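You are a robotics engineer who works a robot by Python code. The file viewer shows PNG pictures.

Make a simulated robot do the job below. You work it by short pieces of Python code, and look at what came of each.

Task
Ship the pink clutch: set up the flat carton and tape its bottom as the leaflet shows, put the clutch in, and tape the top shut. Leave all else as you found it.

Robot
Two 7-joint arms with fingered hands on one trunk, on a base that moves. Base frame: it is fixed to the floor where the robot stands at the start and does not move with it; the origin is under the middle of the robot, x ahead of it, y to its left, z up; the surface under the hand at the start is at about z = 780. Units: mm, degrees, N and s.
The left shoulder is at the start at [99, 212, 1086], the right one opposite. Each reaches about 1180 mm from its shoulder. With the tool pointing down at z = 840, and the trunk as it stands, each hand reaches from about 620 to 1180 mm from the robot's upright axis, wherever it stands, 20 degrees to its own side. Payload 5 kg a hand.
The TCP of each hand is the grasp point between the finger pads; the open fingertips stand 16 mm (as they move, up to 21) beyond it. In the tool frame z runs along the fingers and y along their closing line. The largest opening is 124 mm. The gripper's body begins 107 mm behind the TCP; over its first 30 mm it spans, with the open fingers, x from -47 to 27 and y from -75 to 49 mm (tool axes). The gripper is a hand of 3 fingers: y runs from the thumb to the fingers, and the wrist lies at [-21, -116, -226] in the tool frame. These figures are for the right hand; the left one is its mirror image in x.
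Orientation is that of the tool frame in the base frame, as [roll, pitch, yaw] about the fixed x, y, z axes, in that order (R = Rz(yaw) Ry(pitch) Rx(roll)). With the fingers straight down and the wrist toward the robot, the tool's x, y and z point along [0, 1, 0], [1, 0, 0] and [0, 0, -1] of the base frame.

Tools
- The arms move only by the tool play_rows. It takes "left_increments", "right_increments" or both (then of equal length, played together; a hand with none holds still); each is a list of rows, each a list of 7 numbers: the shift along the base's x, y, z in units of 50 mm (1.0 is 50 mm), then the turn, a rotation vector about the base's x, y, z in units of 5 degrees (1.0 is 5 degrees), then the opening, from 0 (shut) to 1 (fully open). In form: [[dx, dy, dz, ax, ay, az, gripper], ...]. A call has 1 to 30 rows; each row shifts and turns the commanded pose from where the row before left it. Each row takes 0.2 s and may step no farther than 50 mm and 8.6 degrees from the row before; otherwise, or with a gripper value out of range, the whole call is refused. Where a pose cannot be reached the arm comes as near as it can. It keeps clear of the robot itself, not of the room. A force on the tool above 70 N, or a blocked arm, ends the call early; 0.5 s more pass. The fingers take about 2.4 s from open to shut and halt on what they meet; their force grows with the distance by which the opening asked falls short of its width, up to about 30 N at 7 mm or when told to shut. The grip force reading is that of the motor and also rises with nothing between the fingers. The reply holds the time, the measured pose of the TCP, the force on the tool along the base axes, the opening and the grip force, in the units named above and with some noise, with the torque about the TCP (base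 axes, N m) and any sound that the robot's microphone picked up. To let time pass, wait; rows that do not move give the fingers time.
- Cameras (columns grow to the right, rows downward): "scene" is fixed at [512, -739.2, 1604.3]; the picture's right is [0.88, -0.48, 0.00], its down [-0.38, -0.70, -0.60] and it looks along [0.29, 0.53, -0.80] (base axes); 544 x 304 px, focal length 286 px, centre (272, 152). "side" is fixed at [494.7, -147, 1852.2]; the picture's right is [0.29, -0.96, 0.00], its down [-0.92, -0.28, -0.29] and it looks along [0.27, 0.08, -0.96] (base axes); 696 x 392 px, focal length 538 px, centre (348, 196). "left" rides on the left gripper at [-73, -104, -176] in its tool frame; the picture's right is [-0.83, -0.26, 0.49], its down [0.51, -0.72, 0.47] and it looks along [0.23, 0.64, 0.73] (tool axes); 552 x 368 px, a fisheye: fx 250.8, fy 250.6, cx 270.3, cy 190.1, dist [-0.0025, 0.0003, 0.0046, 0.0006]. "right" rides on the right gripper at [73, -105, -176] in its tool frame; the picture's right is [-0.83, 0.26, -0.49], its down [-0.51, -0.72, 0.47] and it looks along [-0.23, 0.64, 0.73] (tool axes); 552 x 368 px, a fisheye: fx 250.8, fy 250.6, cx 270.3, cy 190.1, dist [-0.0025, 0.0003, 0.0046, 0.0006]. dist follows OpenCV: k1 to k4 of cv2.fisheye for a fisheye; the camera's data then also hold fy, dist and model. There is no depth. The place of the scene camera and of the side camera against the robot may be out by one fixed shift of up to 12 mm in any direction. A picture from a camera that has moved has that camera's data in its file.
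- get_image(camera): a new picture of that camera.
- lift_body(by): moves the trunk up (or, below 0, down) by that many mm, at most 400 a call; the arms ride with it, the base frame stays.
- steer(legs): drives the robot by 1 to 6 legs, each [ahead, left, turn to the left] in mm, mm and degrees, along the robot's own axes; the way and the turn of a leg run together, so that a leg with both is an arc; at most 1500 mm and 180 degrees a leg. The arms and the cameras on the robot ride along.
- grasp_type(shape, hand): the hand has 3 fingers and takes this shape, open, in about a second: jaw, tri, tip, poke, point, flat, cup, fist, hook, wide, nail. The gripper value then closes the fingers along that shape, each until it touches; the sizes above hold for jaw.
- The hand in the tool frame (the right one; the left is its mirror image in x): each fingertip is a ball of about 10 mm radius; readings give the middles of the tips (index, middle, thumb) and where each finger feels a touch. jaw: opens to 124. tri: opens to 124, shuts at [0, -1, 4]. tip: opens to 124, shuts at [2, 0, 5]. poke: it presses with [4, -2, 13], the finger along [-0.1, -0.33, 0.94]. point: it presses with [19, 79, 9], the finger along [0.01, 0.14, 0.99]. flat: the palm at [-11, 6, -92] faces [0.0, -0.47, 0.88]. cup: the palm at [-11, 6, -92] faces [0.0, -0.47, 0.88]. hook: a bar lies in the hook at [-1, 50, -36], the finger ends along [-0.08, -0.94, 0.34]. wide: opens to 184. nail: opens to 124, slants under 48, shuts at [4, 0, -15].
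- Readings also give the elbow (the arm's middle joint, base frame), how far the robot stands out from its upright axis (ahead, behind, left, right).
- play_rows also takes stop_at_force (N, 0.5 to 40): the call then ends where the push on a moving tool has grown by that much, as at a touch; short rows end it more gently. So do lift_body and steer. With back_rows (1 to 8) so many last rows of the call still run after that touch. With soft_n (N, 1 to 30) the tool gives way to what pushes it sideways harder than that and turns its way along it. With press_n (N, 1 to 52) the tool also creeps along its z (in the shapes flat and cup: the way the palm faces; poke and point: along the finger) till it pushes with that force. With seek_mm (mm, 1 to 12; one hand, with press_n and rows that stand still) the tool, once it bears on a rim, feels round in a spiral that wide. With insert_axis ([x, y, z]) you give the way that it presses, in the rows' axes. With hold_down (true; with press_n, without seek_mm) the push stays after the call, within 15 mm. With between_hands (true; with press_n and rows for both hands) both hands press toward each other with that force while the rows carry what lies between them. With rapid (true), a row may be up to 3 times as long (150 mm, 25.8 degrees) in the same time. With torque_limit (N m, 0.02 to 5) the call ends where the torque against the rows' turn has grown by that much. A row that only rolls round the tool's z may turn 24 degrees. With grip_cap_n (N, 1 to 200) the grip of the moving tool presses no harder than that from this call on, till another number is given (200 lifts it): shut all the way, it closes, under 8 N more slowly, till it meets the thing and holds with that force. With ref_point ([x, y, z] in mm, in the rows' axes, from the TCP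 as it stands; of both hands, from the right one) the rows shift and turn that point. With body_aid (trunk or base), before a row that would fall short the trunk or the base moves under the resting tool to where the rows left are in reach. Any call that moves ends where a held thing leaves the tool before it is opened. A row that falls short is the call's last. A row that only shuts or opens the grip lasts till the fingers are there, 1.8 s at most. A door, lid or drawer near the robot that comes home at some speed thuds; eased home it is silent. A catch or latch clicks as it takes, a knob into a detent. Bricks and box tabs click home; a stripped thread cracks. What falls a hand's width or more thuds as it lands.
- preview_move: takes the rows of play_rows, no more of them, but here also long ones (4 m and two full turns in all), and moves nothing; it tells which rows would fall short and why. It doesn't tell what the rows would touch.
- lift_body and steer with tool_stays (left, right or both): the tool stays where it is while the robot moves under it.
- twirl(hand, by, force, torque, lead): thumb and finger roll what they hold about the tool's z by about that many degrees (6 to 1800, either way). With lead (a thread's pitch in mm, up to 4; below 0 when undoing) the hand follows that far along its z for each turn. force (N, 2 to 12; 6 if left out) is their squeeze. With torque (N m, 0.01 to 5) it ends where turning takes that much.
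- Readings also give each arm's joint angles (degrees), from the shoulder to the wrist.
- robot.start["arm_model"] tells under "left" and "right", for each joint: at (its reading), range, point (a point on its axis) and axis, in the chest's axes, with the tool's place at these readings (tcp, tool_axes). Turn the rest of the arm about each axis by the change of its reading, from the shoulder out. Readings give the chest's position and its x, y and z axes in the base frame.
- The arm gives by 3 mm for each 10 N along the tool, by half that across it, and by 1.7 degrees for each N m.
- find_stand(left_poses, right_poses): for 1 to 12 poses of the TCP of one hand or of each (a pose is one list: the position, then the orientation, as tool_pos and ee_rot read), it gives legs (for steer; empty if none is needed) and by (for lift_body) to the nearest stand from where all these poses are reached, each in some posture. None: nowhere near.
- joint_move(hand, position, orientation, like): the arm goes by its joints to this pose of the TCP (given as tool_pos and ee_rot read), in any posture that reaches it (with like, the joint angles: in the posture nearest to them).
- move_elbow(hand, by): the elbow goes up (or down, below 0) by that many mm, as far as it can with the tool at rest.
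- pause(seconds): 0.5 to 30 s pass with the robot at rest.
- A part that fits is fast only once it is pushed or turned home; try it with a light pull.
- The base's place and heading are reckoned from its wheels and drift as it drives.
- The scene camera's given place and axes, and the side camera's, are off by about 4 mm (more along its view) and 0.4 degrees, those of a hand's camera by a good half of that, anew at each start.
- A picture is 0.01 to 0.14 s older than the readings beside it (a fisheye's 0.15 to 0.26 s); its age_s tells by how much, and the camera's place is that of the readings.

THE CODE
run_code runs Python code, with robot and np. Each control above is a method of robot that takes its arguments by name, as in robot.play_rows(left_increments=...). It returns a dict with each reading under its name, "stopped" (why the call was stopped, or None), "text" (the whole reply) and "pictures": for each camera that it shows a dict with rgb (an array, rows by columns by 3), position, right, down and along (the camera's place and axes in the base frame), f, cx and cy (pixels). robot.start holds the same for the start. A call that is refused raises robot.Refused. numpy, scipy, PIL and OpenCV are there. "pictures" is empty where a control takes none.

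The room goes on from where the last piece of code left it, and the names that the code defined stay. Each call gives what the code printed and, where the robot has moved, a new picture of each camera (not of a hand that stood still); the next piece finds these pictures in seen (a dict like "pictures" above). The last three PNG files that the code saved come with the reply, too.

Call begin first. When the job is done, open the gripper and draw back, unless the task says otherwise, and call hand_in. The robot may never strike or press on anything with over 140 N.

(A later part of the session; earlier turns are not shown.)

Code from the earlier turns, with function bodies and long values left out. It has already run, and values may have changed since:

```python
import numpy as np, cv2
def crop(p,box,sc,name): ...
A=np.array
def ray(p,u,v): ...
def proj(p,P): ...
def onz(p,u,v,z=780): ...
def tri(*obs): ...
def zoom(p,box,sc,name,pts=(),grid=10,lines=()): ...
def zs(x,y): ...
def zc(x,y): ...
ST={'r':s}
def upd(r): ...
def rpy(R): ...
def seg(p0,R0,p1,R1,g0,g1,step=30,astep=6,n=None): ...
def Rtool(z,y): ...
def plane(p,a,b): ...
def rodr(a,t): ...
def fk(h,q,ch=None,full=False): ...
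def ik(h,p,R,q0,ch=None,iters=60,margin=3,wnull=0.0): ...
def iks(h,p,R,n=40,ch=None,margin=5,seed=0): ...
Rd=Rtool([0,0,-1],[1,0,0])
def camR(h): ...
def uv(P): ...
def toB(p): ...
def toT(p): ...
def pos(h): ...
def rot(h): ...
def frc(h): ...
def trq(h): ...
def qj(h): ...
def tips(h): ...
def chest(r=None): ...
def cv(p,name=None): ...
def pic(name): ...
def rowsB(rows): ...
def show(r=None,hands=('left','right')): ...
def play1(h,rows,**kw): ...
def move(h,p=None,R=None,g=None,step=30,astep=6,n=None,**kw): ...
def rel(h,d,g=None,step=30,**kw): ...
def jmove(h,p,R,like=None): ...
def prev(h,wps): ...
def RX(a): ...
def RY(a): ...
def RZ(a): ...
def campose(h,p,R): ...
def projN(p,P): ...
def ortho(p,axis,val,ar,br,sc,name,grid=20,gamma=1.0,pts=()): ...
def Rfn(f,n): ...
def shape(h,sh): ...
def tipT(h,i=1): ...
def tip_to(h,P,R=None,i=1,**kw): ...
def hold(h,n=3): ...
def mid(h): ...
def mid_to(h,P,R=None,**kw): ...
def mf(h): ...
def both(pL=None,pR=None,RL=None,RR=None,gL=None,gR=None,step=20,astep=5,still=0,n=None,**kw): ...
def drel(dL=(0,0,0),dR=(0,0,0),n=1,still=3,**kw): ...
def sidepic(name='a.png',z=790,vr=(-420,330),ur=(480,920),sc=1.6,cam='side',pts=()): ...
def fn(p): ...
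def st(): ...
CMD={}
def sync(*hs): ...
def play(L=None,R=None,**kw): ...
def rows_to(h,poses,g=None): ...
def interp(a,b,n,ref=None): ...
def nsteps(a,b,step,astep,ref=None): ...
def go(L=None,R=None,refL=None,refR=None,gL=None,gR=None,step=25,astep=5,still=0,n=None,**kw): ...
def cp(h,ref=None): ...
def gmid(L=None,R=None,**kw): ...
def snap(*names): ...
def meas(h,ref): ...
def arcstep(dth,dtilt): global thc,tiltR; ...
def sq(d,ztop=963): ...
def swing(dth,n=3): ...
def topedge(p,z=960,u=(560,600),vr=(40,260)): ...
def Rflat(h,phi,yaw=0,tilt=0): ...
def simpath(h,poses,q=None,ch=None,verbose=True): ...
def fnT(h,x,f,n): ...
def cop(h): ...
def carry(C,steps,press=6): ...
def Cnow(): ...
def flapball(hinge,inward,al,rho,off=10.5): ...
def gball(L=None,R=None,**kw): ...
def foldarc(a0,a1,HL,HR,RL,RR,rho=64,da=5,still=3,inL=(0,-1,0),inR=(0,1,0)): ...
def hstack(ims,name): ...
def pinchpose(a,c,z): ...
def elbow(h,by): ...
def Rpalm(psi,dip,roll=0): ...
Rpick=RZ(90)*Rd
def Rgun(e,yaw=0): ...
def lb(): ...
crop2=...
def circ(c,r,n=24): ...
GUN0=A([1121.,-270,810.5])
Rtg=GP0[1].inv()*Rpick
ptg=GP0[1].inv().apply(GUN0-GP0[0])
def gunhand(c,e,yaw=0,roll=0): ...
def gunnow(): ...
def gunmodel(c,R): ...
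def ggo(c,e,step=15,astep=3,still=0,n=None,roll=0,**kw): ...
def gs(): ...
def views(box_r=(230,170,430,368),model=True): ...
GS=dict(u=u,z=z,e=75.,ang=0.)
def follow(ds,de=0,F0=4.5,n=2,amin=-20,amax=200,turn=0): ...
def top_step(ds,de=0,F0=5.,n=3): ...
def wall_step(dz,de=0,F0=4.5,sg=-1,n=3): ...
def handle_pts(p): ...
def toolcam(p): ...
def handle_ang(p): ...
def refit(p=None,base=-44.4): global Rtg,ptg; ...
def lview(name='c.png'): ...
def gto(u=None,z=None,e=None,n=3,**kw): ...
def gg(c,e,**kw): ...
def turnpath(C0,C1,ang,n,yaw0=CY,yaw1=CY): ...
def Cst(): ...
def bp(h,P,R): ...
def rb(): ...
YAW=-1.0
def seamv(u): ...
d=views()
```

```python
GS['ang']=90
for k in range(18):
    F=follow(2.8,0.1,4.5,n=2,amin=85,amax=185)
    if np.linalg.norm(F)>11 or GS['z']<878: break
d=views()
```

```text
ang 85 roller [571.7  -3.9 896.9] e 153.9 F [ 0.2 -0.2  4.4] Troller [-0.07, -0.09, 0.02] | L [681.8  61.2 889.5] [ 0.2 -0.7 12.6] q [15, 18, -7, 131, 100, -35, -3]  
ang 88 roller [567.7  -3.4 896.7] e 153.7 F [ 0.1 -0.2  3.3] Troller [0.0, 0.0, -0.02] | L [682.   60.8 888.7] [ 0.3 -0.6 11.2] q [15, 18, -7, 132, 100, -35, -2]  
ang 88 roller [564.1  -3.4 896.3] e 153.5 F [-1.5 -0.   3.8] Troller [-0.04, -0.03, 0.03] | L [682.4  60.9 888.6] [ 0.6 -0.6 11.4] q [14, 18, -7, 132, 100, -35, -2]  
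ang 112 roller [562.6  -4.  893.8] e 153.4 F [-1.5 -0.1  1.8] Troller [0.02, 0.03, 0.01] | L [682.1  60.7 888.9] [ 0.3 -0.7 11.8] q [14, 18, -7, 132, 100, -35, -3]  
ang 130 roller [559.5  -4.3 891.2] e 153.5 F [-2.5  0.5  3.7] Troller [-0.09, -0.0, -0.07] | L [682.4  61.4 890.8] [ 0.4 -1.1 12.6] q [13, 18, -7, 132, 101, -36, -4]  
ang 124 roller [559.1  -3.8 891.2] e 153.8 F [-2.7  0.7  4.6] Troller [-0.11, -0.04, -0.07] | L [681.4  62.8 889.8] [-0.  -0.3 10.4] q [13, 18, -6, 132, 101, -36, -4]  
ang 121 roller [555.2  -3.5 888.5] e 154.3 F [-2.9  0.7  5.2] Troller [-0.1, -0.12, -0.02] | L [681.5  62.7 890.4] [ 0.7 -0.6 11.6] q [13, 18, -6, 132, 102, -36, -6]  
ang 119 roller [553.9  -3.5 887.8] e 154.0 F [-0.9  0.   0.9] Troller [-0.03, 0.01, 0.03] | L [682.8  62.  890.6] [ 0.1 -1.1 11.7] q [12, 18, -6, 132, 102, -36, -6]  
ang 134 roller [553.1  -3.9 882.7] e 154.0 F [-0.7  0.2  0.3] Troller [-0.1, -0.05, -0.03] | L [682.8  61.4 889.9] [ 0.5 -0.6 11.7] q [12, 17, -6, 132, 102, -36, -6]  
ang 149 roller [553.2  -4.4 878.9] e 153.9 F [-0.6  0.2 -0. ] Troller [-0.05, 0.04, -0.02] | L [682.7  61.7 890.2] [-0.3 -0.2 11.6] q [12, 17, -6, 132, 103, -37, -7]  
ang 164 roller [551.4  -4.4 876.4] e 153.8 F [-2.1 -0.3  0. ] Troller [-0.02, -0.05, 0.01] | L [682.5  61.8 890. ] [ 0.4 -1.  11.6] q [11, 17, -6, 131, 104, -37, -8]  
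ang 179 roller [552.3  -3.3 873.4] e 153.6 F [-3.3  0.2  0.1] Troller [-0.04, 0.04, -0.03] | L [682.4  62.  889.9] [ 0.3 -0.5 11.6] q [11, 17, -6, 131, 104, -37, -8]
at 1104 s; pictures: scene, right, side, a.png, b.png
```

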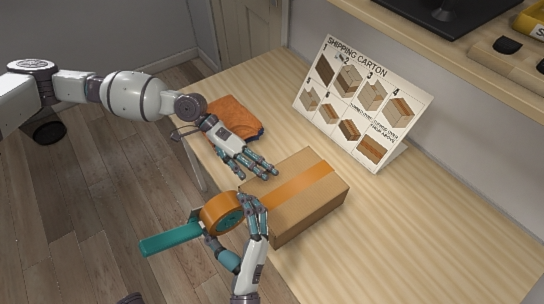

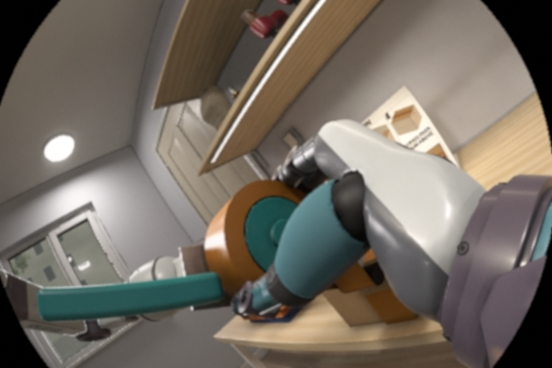

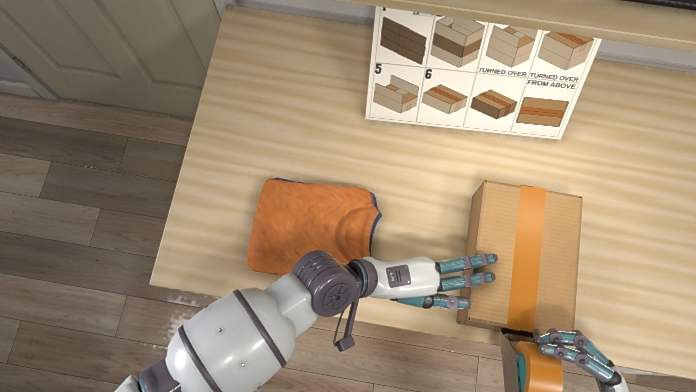

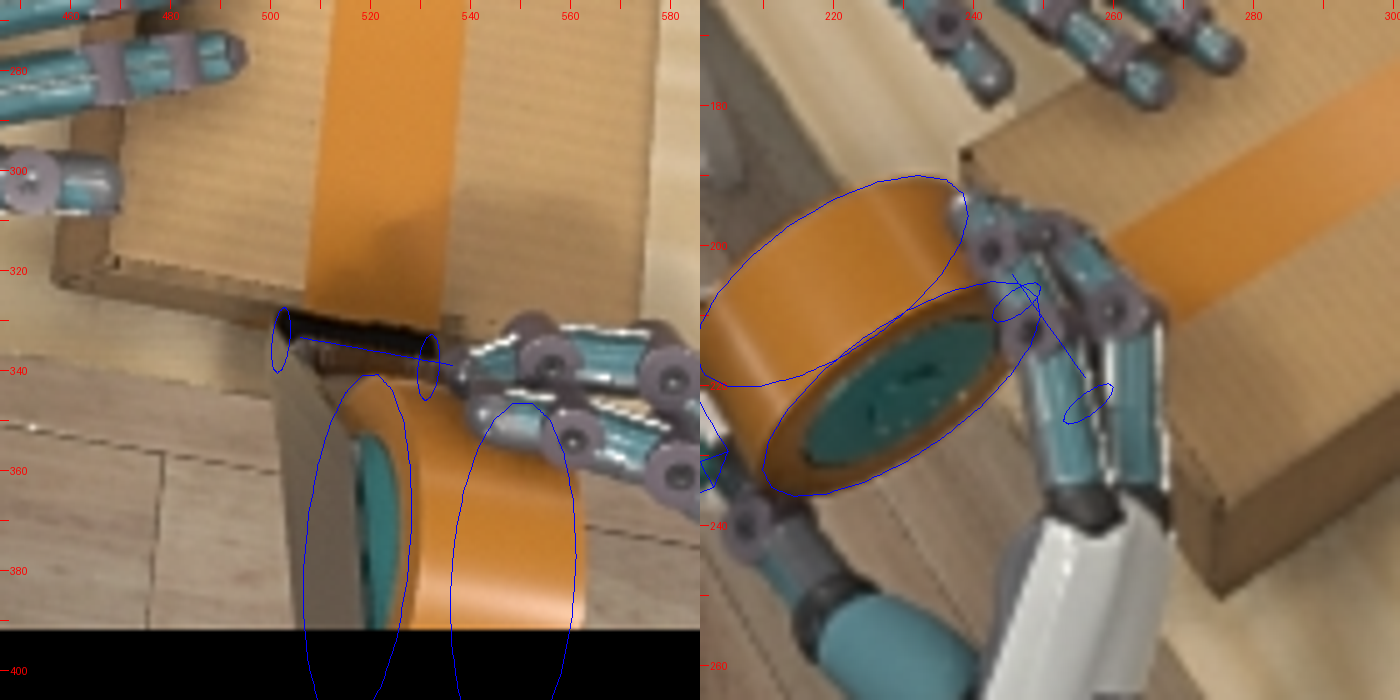

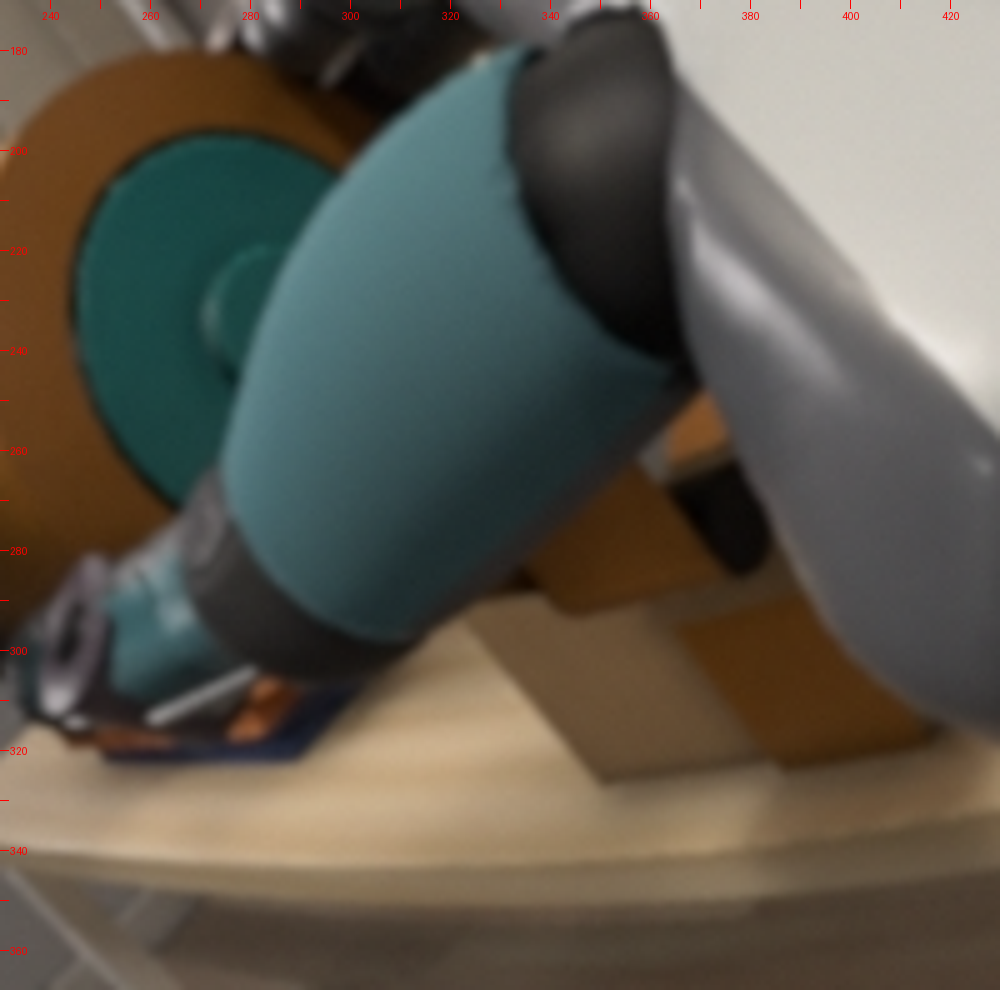

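```python
wall_step(0,0,4.8,n=1)
for k in range(8):
    F=wall_step(-6,-0.5,4.8,n=2)
    if np.linalg.norm(F)>11 or gunnow()[0][2]<836: break
refit()
d=views()
ortho(d['left'],'v',20,(480,640),(770,950),5,'c.png',gamma=0.7,grid=10)
```

```text
roller [552.2  -3.4 873.3] e 153.5 F [-3.2  0.4  0.1] Troller [-0.04, 0.0, -0.01] | L [682.6  61.7 889.9] [-0.1 -0.4 11.7] q [11, 17, -6, 131, 104, -37, -8]  
roller [552.   -3.9 868.2] e 153.5 F [-4.3  0.5  0.4] Troller [-0.05, -0.01, -0.03] | L [682.7  61.4 890.2] [ 0.  -0.5 11.8] q [11, 16, -6, 130, 104, -38, -9]  {'heard': 'rip'}
roller [552.9  -4.2 863.1] e 152.8 F [-5.2  0.   0.3] Troller [-0.01, -0.1, -0.04] | L [682.5  61.2 889.5] [ 0.4 -0.8 11.5] q [11, 16, -6, 130, 104, -38, -9]  {'heard': 'rip'}
roller [552.7  -3.7 855.4] e 152.0 F [-5.4  0.   0.5] Troller [-0.01, -0.03, 0.08] | L [682.5  61.9 889.8] [-0.2  0.3 11.2] q [11, 16, -6, 129, 104, -37, -8]  
roller [553.   -3.2 848.6] e 151.9 F [-5.9  0.2  1.1] Troller [-0.02, -0.02, 0.01] | L [682.7  61.5 889.9] [ 0.5 -1.2 11.3] q [11, 16, -6, 129, 104, -38, -10]  
roller [552.2  -2.5 842.4] e 150.8 F [-5.6 -0.3  0.4] Troller [-0.03, -0.03, 0.06] | L [682.6  62.  889.8] [ 0.   0.2 11.2] q [11, 16, -6, 128, 104, -38, -9]  {'heard': 'rip'}
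roller [551.6  -4.1 837.3] e 150.5 F [-5.2  0.3  0.6] Troller [-0.05, -0.08, -0.07] | L [682.7  61.9 889.8] [ 0.3 -0.4 11.5] q [11, 16, -6, 128, 104, -38, -9]  
roller [551.3  -4.9 831.2] e 150.1 F [-4.7 -0.2  0.5] Troller [0.02, -0.06, 0.07] | L [682.7  61.9 889.7] [ 0.4 -0.5 11.3] q [10, 16, -6, 127, 105, -38, -10]  {'heard': 'snap, rip'}
slip -2.3 {'u': np.float64(556.9006947305913), 'z': np.float64(835.3428580267714), 'e': np.float64(151.80557663009523), 'ang': 178.93317645177288} [556.9  -4.1 835.3]
at 1115 s; pictures: scene, right, left, side, a.png, b.png, c.png
```

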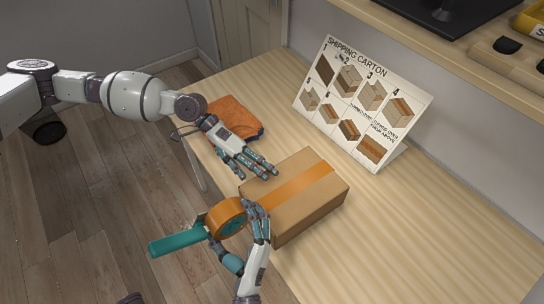

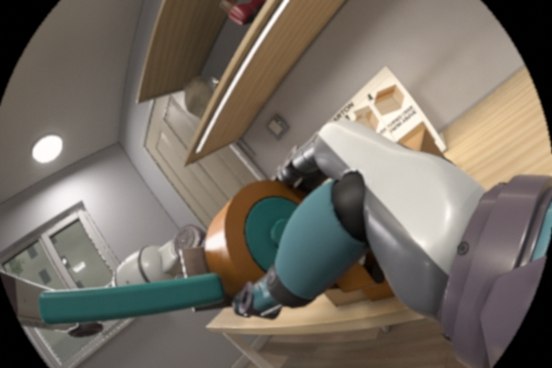

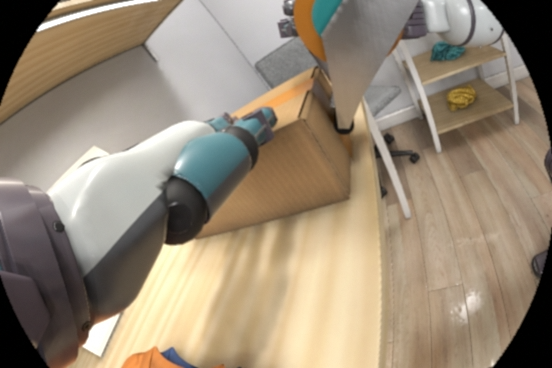

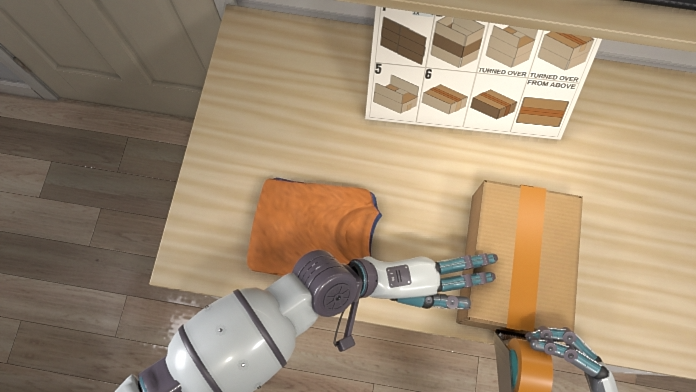

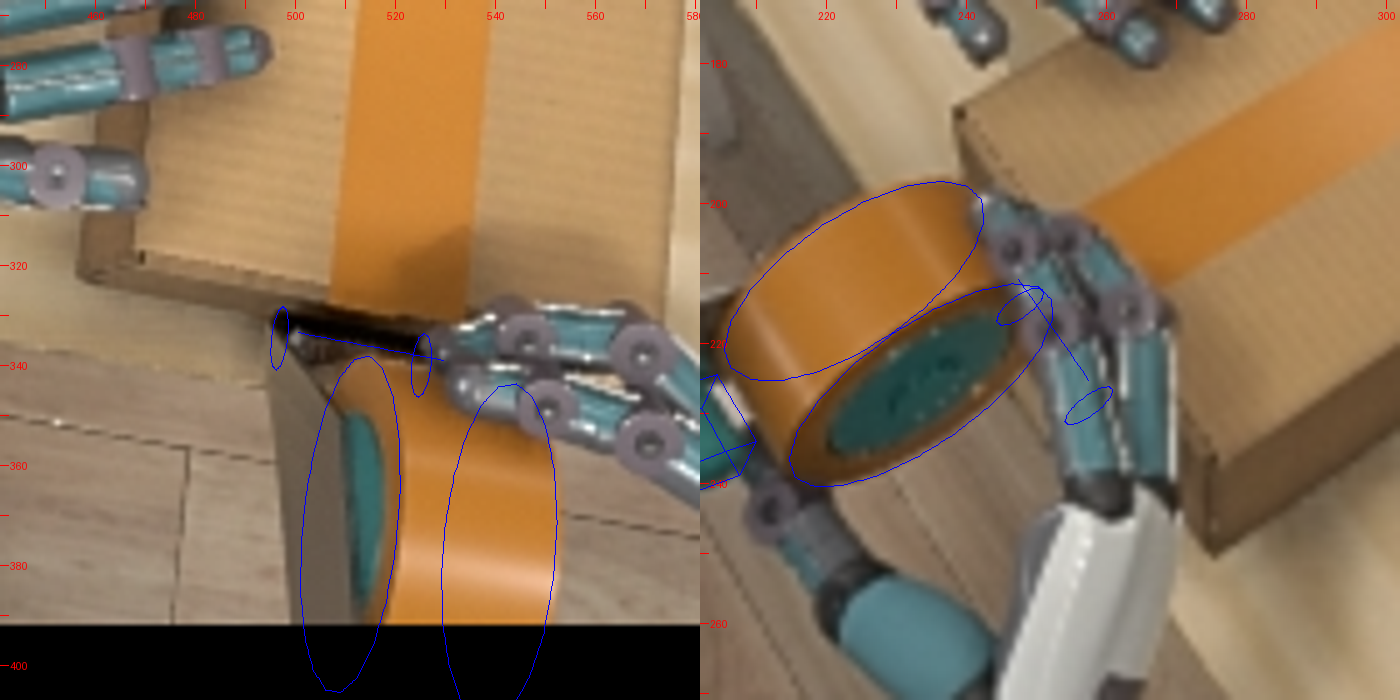

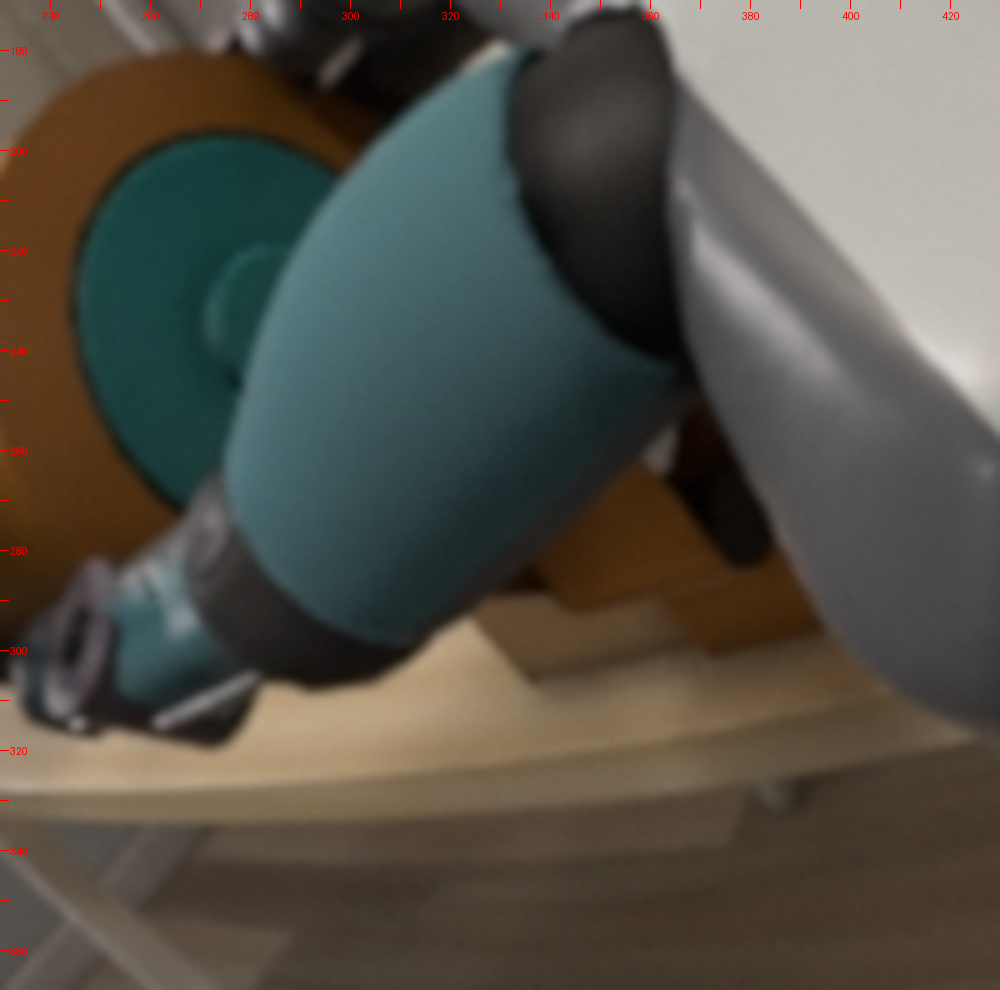

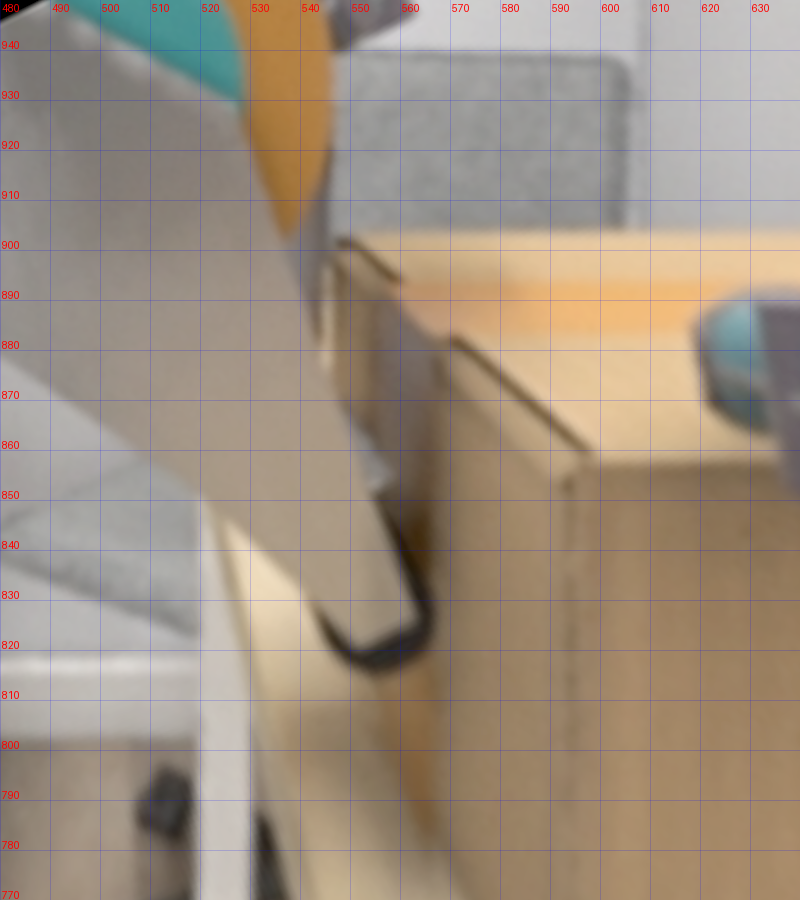

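```python
for k in range(14):
    F=wall_step(0,-3 if GS['e']>141 else -1.5,3.5,n=2)
    hd=ST['r'].get('heard','')
    if 'snap' in hd or np.linalg.norm(F)>9 or GS['e']<127: break
d=snap('left','right','scene')
ortho(d['left'],'v',20,(480,640),(770,950),5,'c.png',gamma=0.7,grid=10); zoom(d['right'],(230,170,430,368),5,'b.png')
```

```text
roller [553.6  -4.3 832.1] e 147.8 F [-4.7  0.2 -0.1] Troller [0.0, -0.05, 0.02] | L [682.8  61.6 890.7] [ 0.4 -0.1 12.1] q [11, 18, -7, 128, 102, -36, -3]  
roller [554.2  -3.3 831.6] e 145.1 F [-3.1  0.  -0.1] Troller [-0.04, -0.04, 0.03] | L [681.9  62.6 889.8] [-0.4  1.1 10.6] q [12, 20, -8, 129, 98, -34, 3]  
roller [554.1  -3.8 831.8] e 142.1 F [-3.  -0.  -0.1] Troller [-0.04, -0.03, 0.01] | L [681.9  62.4 889.2] [ 0.1 -0.3 11.6] q [13, 21, -9, 129, 95, -33, 10]  
roller [554.5  -3.5 834. ] e 139.2 F [-3. -0.  0.] Troller [-0.02, -0.06, 0.03] | L [681.9  62.4 890.1] [ 0.   0.3 11.2] q [14, 23, -10, 130, 90, -32, 17]  
roller [553.6  -3.6 832.4] e 137.3 F [-2.6 -0.1 -0.1] Troller [0.01, -0.07, 0.05] | L [682.   61.8 889.7] [ 0.4 -0.6 11.4] q [15, 23, -10, 130, 88, -31, 21]  
roller [553.3  -3.  832.8] e 136.3 F [-2.4  0.3  0.2] Troller [-0.05, -0.05, 0.05] | L [681.9  62.8 890. ] [ 0.5 -1.  13.2] q [15, 24, -10, 130, 87, -32, 24]  
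roller [554.2  -2.7 832.3] e 134.3 F [-2.5  0.2  0.5] Troller [-0.02, 0.05, 0.04] | L [682.   62.4 890.4] [-0.  -0.1 11.2] q [16, 24, -11, 130, 84, -32, 28]  
roller [555.2  -4.5 834. ] e 133.1 F [-3.4  0.3  0.2] Troller [-0.06, -0.05, 0.06] | L [681.9  62.2 890.2] [ 0.2 -0.7 11.2] q [16, 24, -11, 130, 82, -32, 32]  
roller [553.1  -2.9 833.5] e 131.3 F [-3.6  1.  -0.4] Troller [-0.16, -0.14, 0.08] | L [682.   62.6 891. ] [ 0.5 -0.4 11.6] q [17, 24, -11, 130, 80, -33, 35]  {'heard': 'snap'}
at 1127 s; pictures: scene, right, side, c.png, b.png
```

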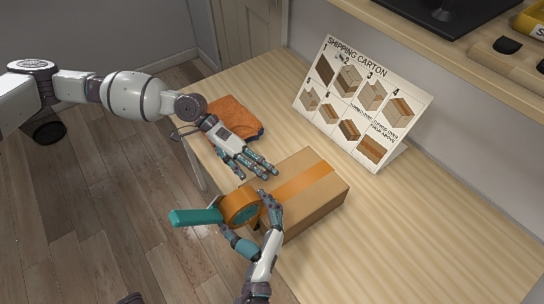

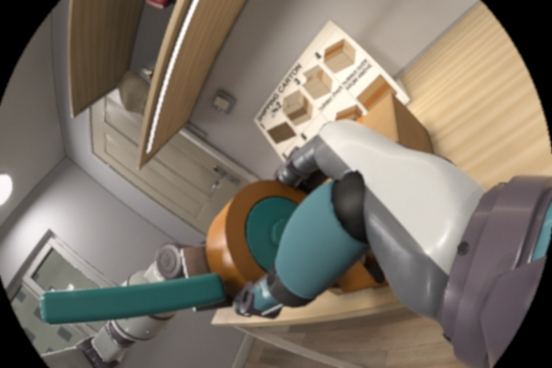

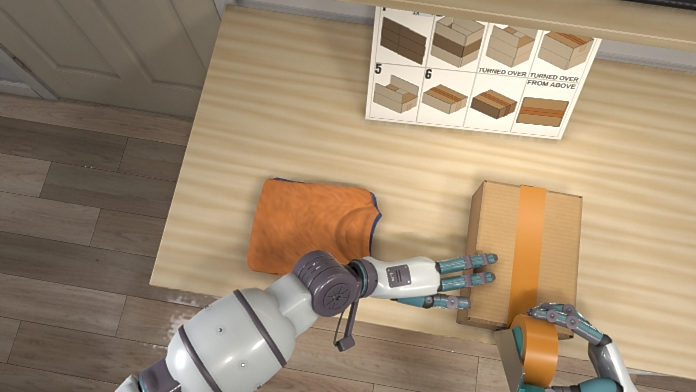

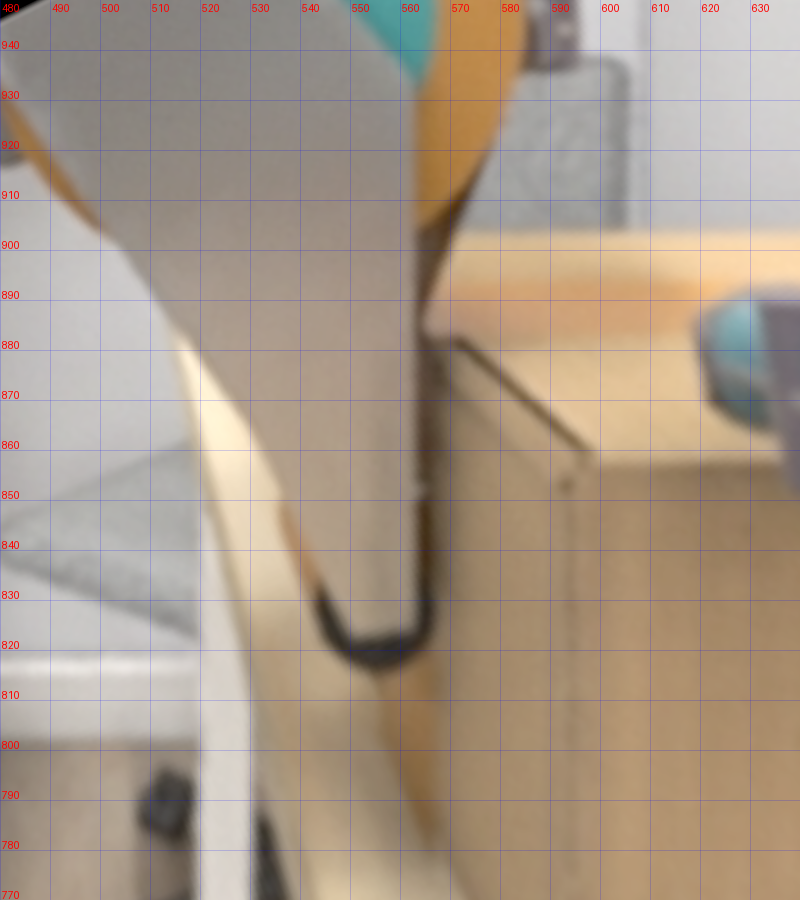

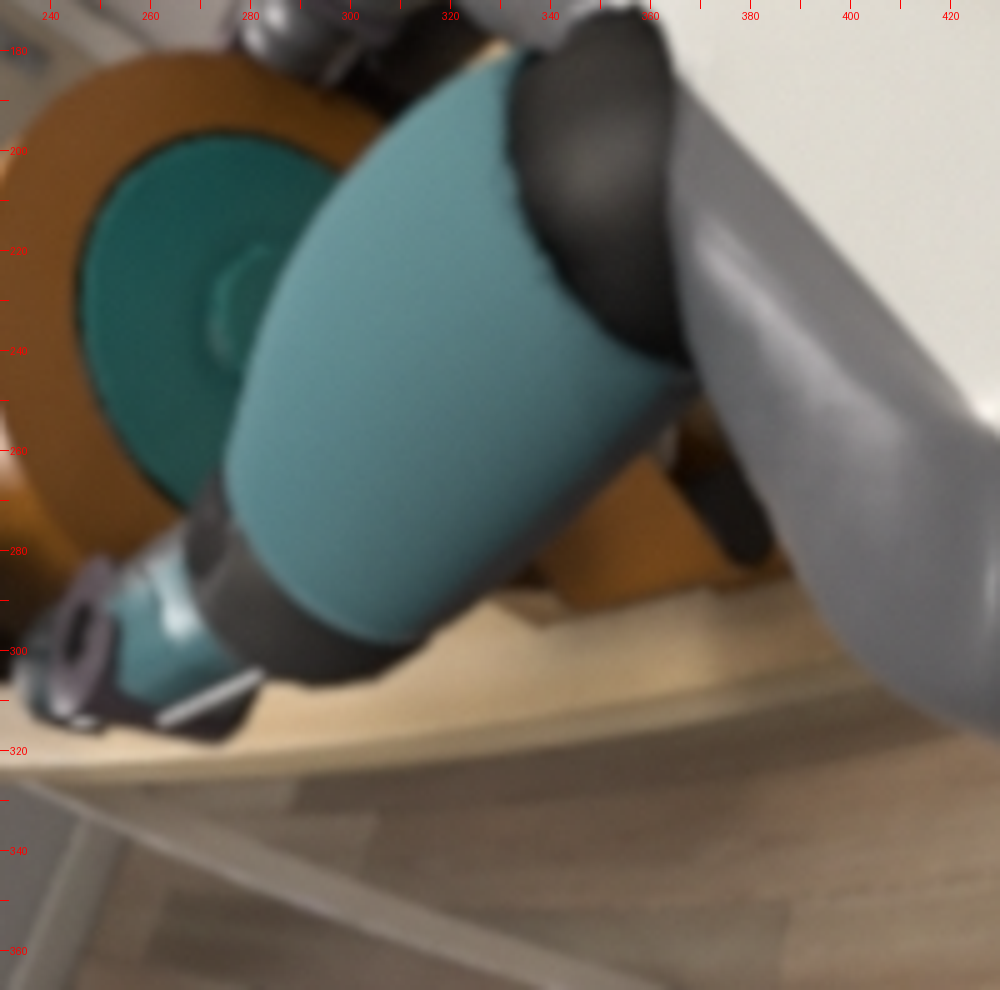

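```python
gto(u=GS['u']-6,n=2); gto(u=GS['u']-10,n=3); gto(u=GS['u']-20,z=GS['z']+10,n=4)
d=snap('left','right','scene','side')
ortho(d['left'],'v',20,(480,640),(770,950),5,'c.png',gamma=0.7,grid=10); zoom(d['right'],(230,170,430,368),5,'b.png')
```

```text
roller [550.6  -2.9 835.2] e 132.1 F [-0.5  0.3  0.2] Troller [-0.08, -0.08, 0.03] | L [681.8  62.4 890.5] [ 0.1 -0.  11.6] q [16, 24, -11, 131, 80, -33, 34]  
roller [540.9  -3.9 834.4] e 132.2 F [-0.  -0.1  0.2] Troller [-0.01, -0.07, -0.04] | L [682.2  62.4 890.5] [-0.1 -0.2 12. ] q [15, 24, -10, 132, 80, -32, 34]  
roller [521.6  -2.9 843.5] e 132.4 F [-0.1 -0.2  0.3] Troller [-0.01, -0.02, -0.01] | L [681.9  62.4 890.6] [-0.1  0.  11.3] q [13, 25, -10, 135, 79, -32, 35]
at 1131 s; pictures: scene, right, side, c.png, b.png
```

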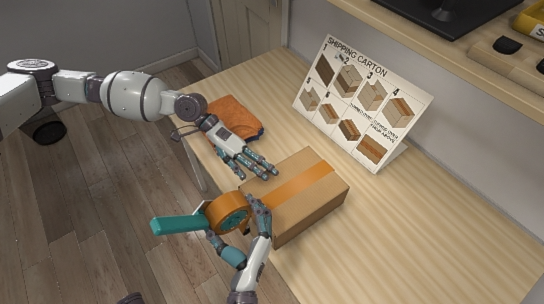

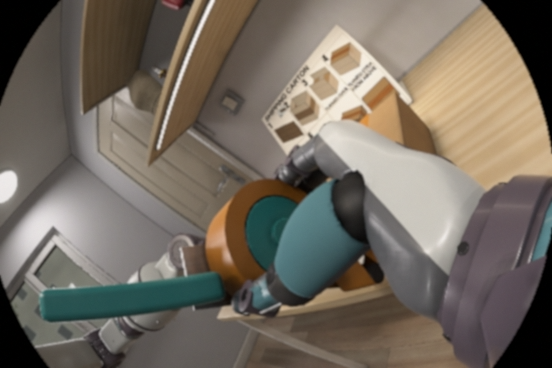

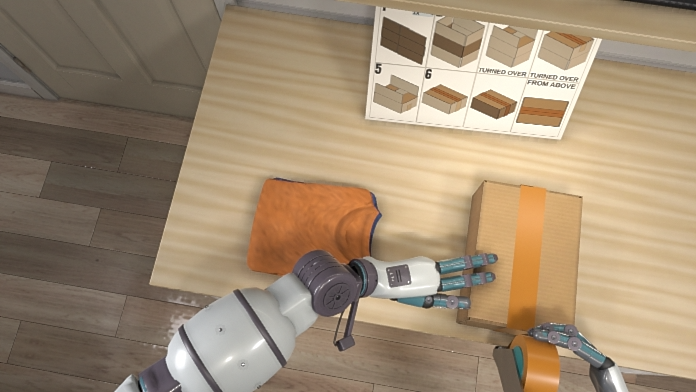

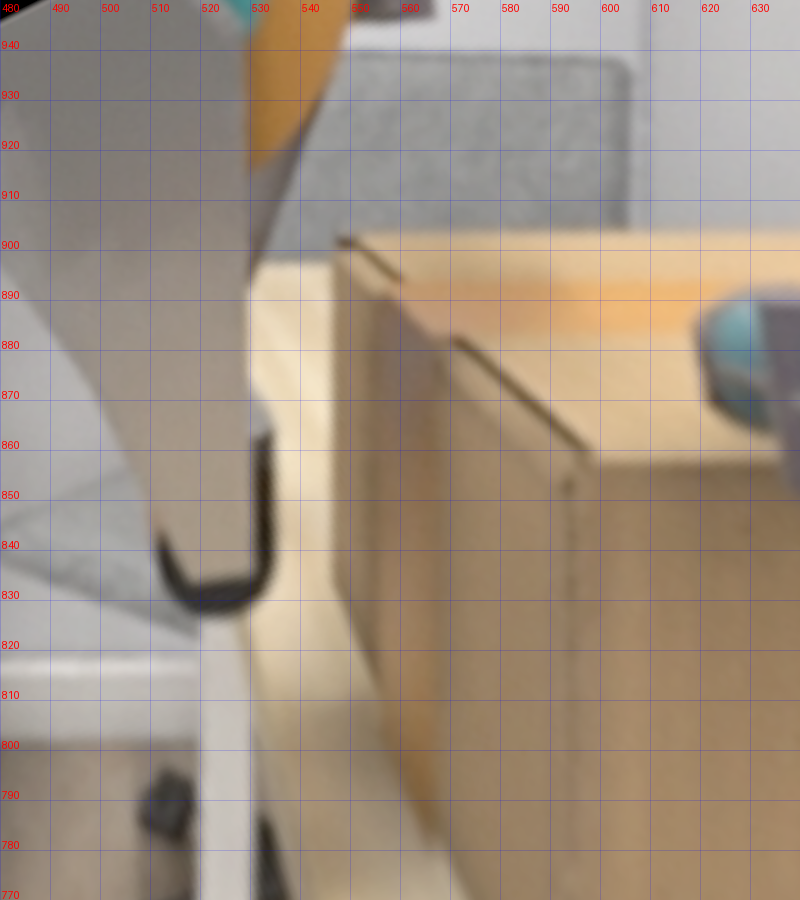

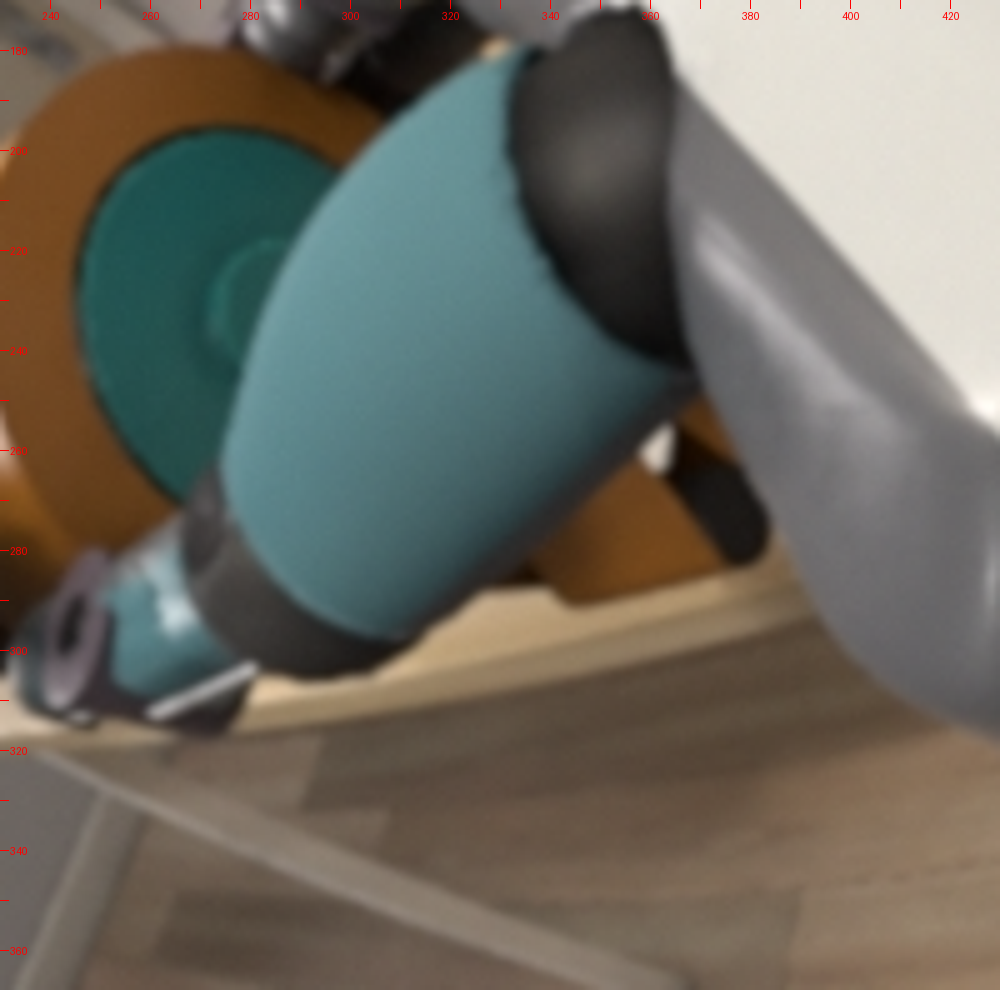

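```python
gg([522,-20,900],126,step=15); gs()
gg([535,-170,950],118,step=20,still=2); gs()
gball(L=(lb()+[0,0,14],None),n=3,still=2); st()
gball(L=(lb()+[-20,70,70],None),step=20,still=2); st()
gg([650,-260,970],100,step=25); gs()
gg([860,-300,950],90,step=25,still=2); gs(); refit()
Rh=Rpick*Rtg.inv(); ph=GUN0-Rh.apply(ptg)+[0,-2,0]; print(ph)
go(R=([940,-300,960],RZ(40)*Rd),step=25,astep=4); 
go(R=([985,-225,900],RZ(45)*Rd),step=25,astep=4); 
go(R=(ph+[0,0,30],Rh),step=15,astep=3,still=3); show(hands=['right'])
d=snap('side','scene','right'); print(handle_ang(d['right']))
hstack([crop2(d['side'],(440,50,696,360),2.6),crop2(d['scene'],(220,120,380,270),5)],'a.png')
```

```text
roller [522.8 -20.3 900.3] e 126.1 F [-0.6 -0.6  0.2] Troller [0.04, -0.14, -0.0] | L [681.9  62.4 890.6] [-0.  -0.1 11.7] q [18, 25, -6, 139, 70, -41, 57]  
roller [ 535.3 -170.8  947.2] e 118.3 F [-0.3 -0.2  0.2] Troller [0.01, -0.08, 0.01] | L [682.   62.4 891.7] [-0.1  0.4 12. ] q [19, 38, 14, 134, 94, -49, 59]  
L [682.9  59.9 894.8] F[ 0.3 -1.2  3.6] tip[ 15.1 103.4 -77.6] tch - [ 16. 104. -71.] - | R [ 665.7 -199.  1038. ] F[ 0.1  0.6 -4.5] tip[-15.8  57.1 -24.8] tch [  7.  50. -20.] [-14.  51. -21.] [ -3. -43.  27.] 
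L [662.4 131.1 963. ] F[-0.3  0.2 -0. ] tip[ 14.7 104.  -82.8] tch - - - | R [ 666.2 -198.7 1037.4] F[-0.2  0.1 -4.2] tip[-16.4  57.7 -23.7] tch [  8.  40. -40.] [-15.  52. -20.] [ -3. -43.  27.] 
roller [ 651.9 -258.2  969.1] e 100.5 F [-0.2 -0.2  1.5] Troller [-0.1, -0.14, -0.01] | L [662.6 131.2 962.9] [ 1.  -0.4  0.5] q [42, 47, 3, 110, 101, -60, 70]  
roller [ 860.9 -299.   946.9] e 90.6 F [ 0.4 -0.4 -0.2] Troller [-0.05, 0.0, 0.01] | L [662.2 131.3 963.1] [-0.2 -0.1 -0.5] q [76, 36, -15, 65, 97, -73, 60]  
slip -3.1 {'u': np.float64(861.6048653327306), 'z': np.float64(949.10836407849), 'e': np.float64(90.85411095496049), 'ang': 178.93317645177288} [ 861.6 -300.   949.1]
[1012.2 -210.1  816. ]
t 1153.9 stopped: None
  right [1013.3 -209.2  845.5] z [0.0, -0.0, -1.0] y [0.61, 0.79, 0.0] F [ 1.   0.2 -4.6] T [0.07, 0.0, 0.03] gap 101.6 gf 29.9 q [96, 17, -40, 34, 72, -68, -52] elb [515, -328, 1075]
    left_mean force : [0.27, -0.22, -0.08]
    right_mean force : [0.05, -0.34, -3.93]
    right_touch : [[7.5, 52.7, 5.2], [-14.3, 54.8, 6.2], [-1.8, -50.4, 3.3]]
(np.float64(-47.97315043339198), np.float64(-37.86760884033517))
at 1154 s; pictures: scene, right, left, side, a.png
```

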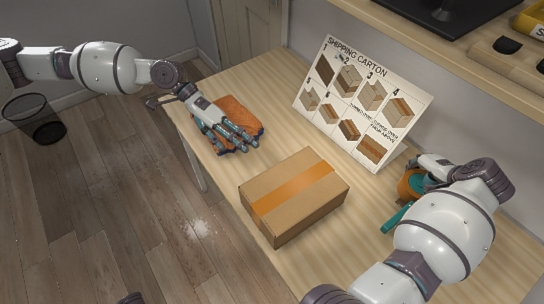

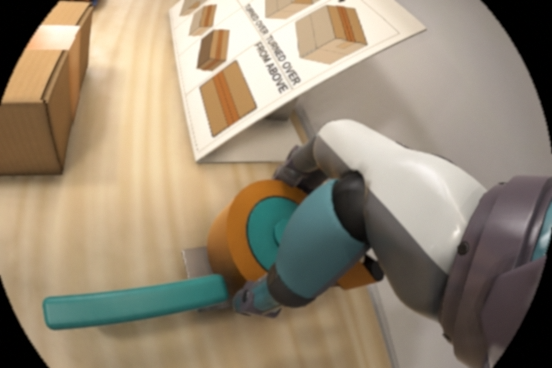

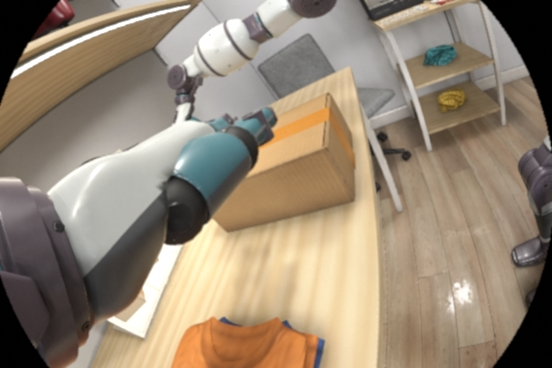

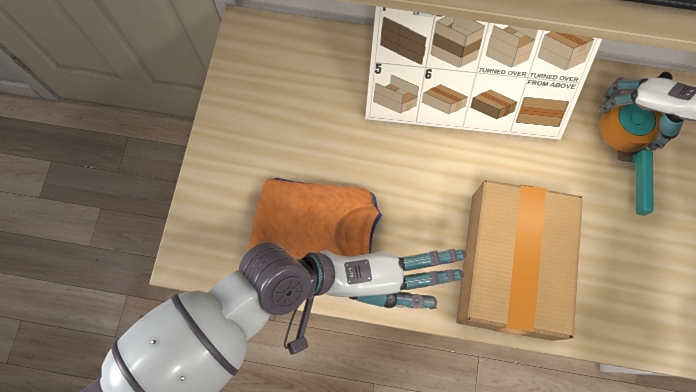

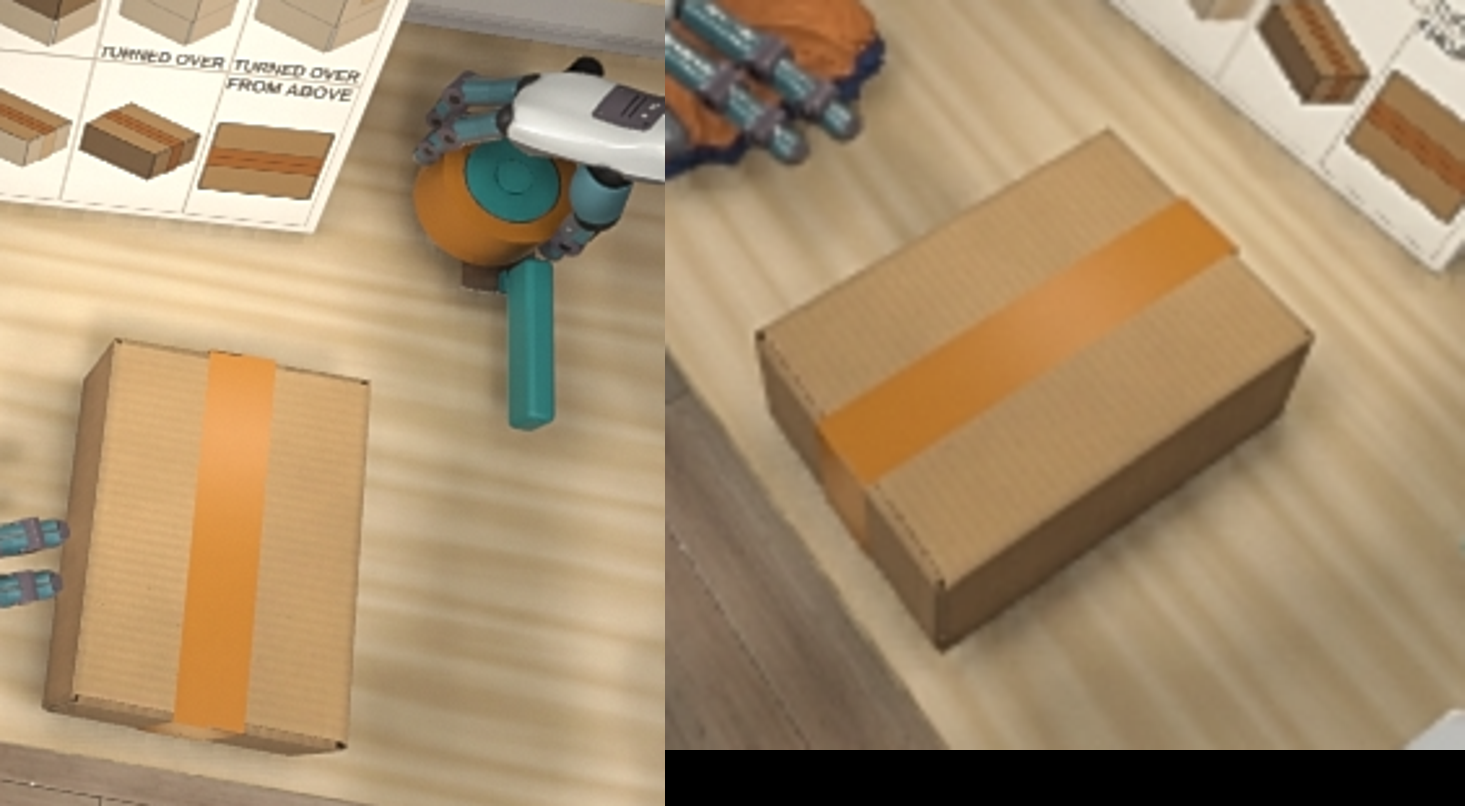

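```python
go(R=(ph+[0,0,5],Rh),step=8,still=3); print(pos('right'),mf('right'))
for k in range(7):
    go(R=(cp('right')-[0,0,1.3],None),n=1,still=3); print(pos('right'),mf('right'))
    if mf('right')[2]>-1.5: break
go(R=(None,None),gR=1.0,n=1,still=6); show(hands=['right'])
go(R=(cp('right')+[0,0,80],None),step=15,still=2); print(pos('right'),mf('right'))
d=snap('side','right'); zoom(d['side'],(560,50,696,240),4,'a.png',lines=gunmodel(GUN0,Rpick))
# plan a look at the far wall
for P,Rr in (([930,-150,960],RZ(150)*RY(-10)*Rd),([900,-170,950],RZ(130)*Rd),([900,-200,930],RZ(120)*Rd)):
    c=campose('right',A(P,float),Rr); print(c['position'],c['along'],[proj(c,q).round() for q in([829,-8,880],[829,-8,785])]); simpath('right',interp(CMD['right'],(A(P,float),Rr),3))
```

```text
[1012.1 -210.3  821.4] [ 0.  -0.  -4.2]
[1012.  -209.2  820.3] [-0.2 -0.2 -3.8]
[1011.6 -208.2  818.6] [-0.1 -0.  -2.5]
[1011.6 -208.1  818.3] [-0.1  0.4 -0.8]
t 1160.6 stopped: None
  right [1011.9 -209.8  816.5] z [0.0, -0.0, -1.0] y [0.61, 0.79, 0.0] F [ 0.1  0.3 -0.2] T [0.01, 0.04, -0.01] gap 115.9 gf 0.0 q [95, 16, -40, 30, 72, -66, -55] elb [515, -320, 1071]
    left_mean force : [-0.01, -0.1, -0.04]
    right_mean force : [-0.23, 0.16, 0.38]
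[1011.2 -210.   896.3] [-0.3 -0.1  0.1]
[1009.5 -280.2 1115.1] [-0.5  0.6 -0.6] [array([300., 208.]), array([268., 236.])]
r [ 985. -190.  918.] q [104.  15. -42.  25.  83. -89. -81.] e 13.6 elb [ 536. -309. 1135.] wr [ 979. -316. 1139.]
r [ 957. -170.  939.] q [ 106.   13.  -43.   25.   85. -108. -103.] e 48.6 elb [ 541. -295. 1151.] wr [ 984. -287. 1168.]
r [ 930. -150.  960.] q [ 115.    4.  -78.    8.  108. -112. -138.] e 59.4 elb [ 555. -208. 1209.] wr [ 998. -216. 1191.]
[ 911.6 -297.4 1126. ] [-0.2  0.6 -0.7] [array([305., 177.]), array([274., 204.])]
r [ 975. -197.  915.] q [101.  17. -41.  31.  79. -85. -73.] e 0.0 elb [ 529. -324. 1119.] wr [ 971. -314. 1140.]
r [ 937. -183.  932.] q [ 106.   13.  -43.   22.   82. -100.  -96.] e 0.0 elb [ 543. -289. 1153.] wr [ 986. -290. 1158.]
r [ 900. -170.  950.] q [ 109.   11.  -55.   21.   88. -112. -116.] e 0.0 elb [ 548. -269. 1172.] wr [ 991. -245. 1175.]
[ 889.3 -327.4 1106. ] [-0.1  0.7 -0.7] [array([308., 152.]), array([277., 182.])]
r [ 975. -207.  908.] q [100.  18. -40.  34.  79. -83. -70.] e 0.0 elb [ 522. -337. 1107.] wr [ 964. -324. 1134.]
r [ 937. -203.  919.] q [102.  17. -42.  30.  82. -96. -89.] e 0.2 elb [ 530. -323. 1125.] wr [ 973. -316. 1145.]
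r [ 900. -200.  930.] q [ 103.   15.  -45.   30.   83. -109. -106.] e 0.2 elb [ 534. -313. 1133.] wr [ 976. -290. 1155.]
at 1163 s; pictures: scene, right, side, a.png
```

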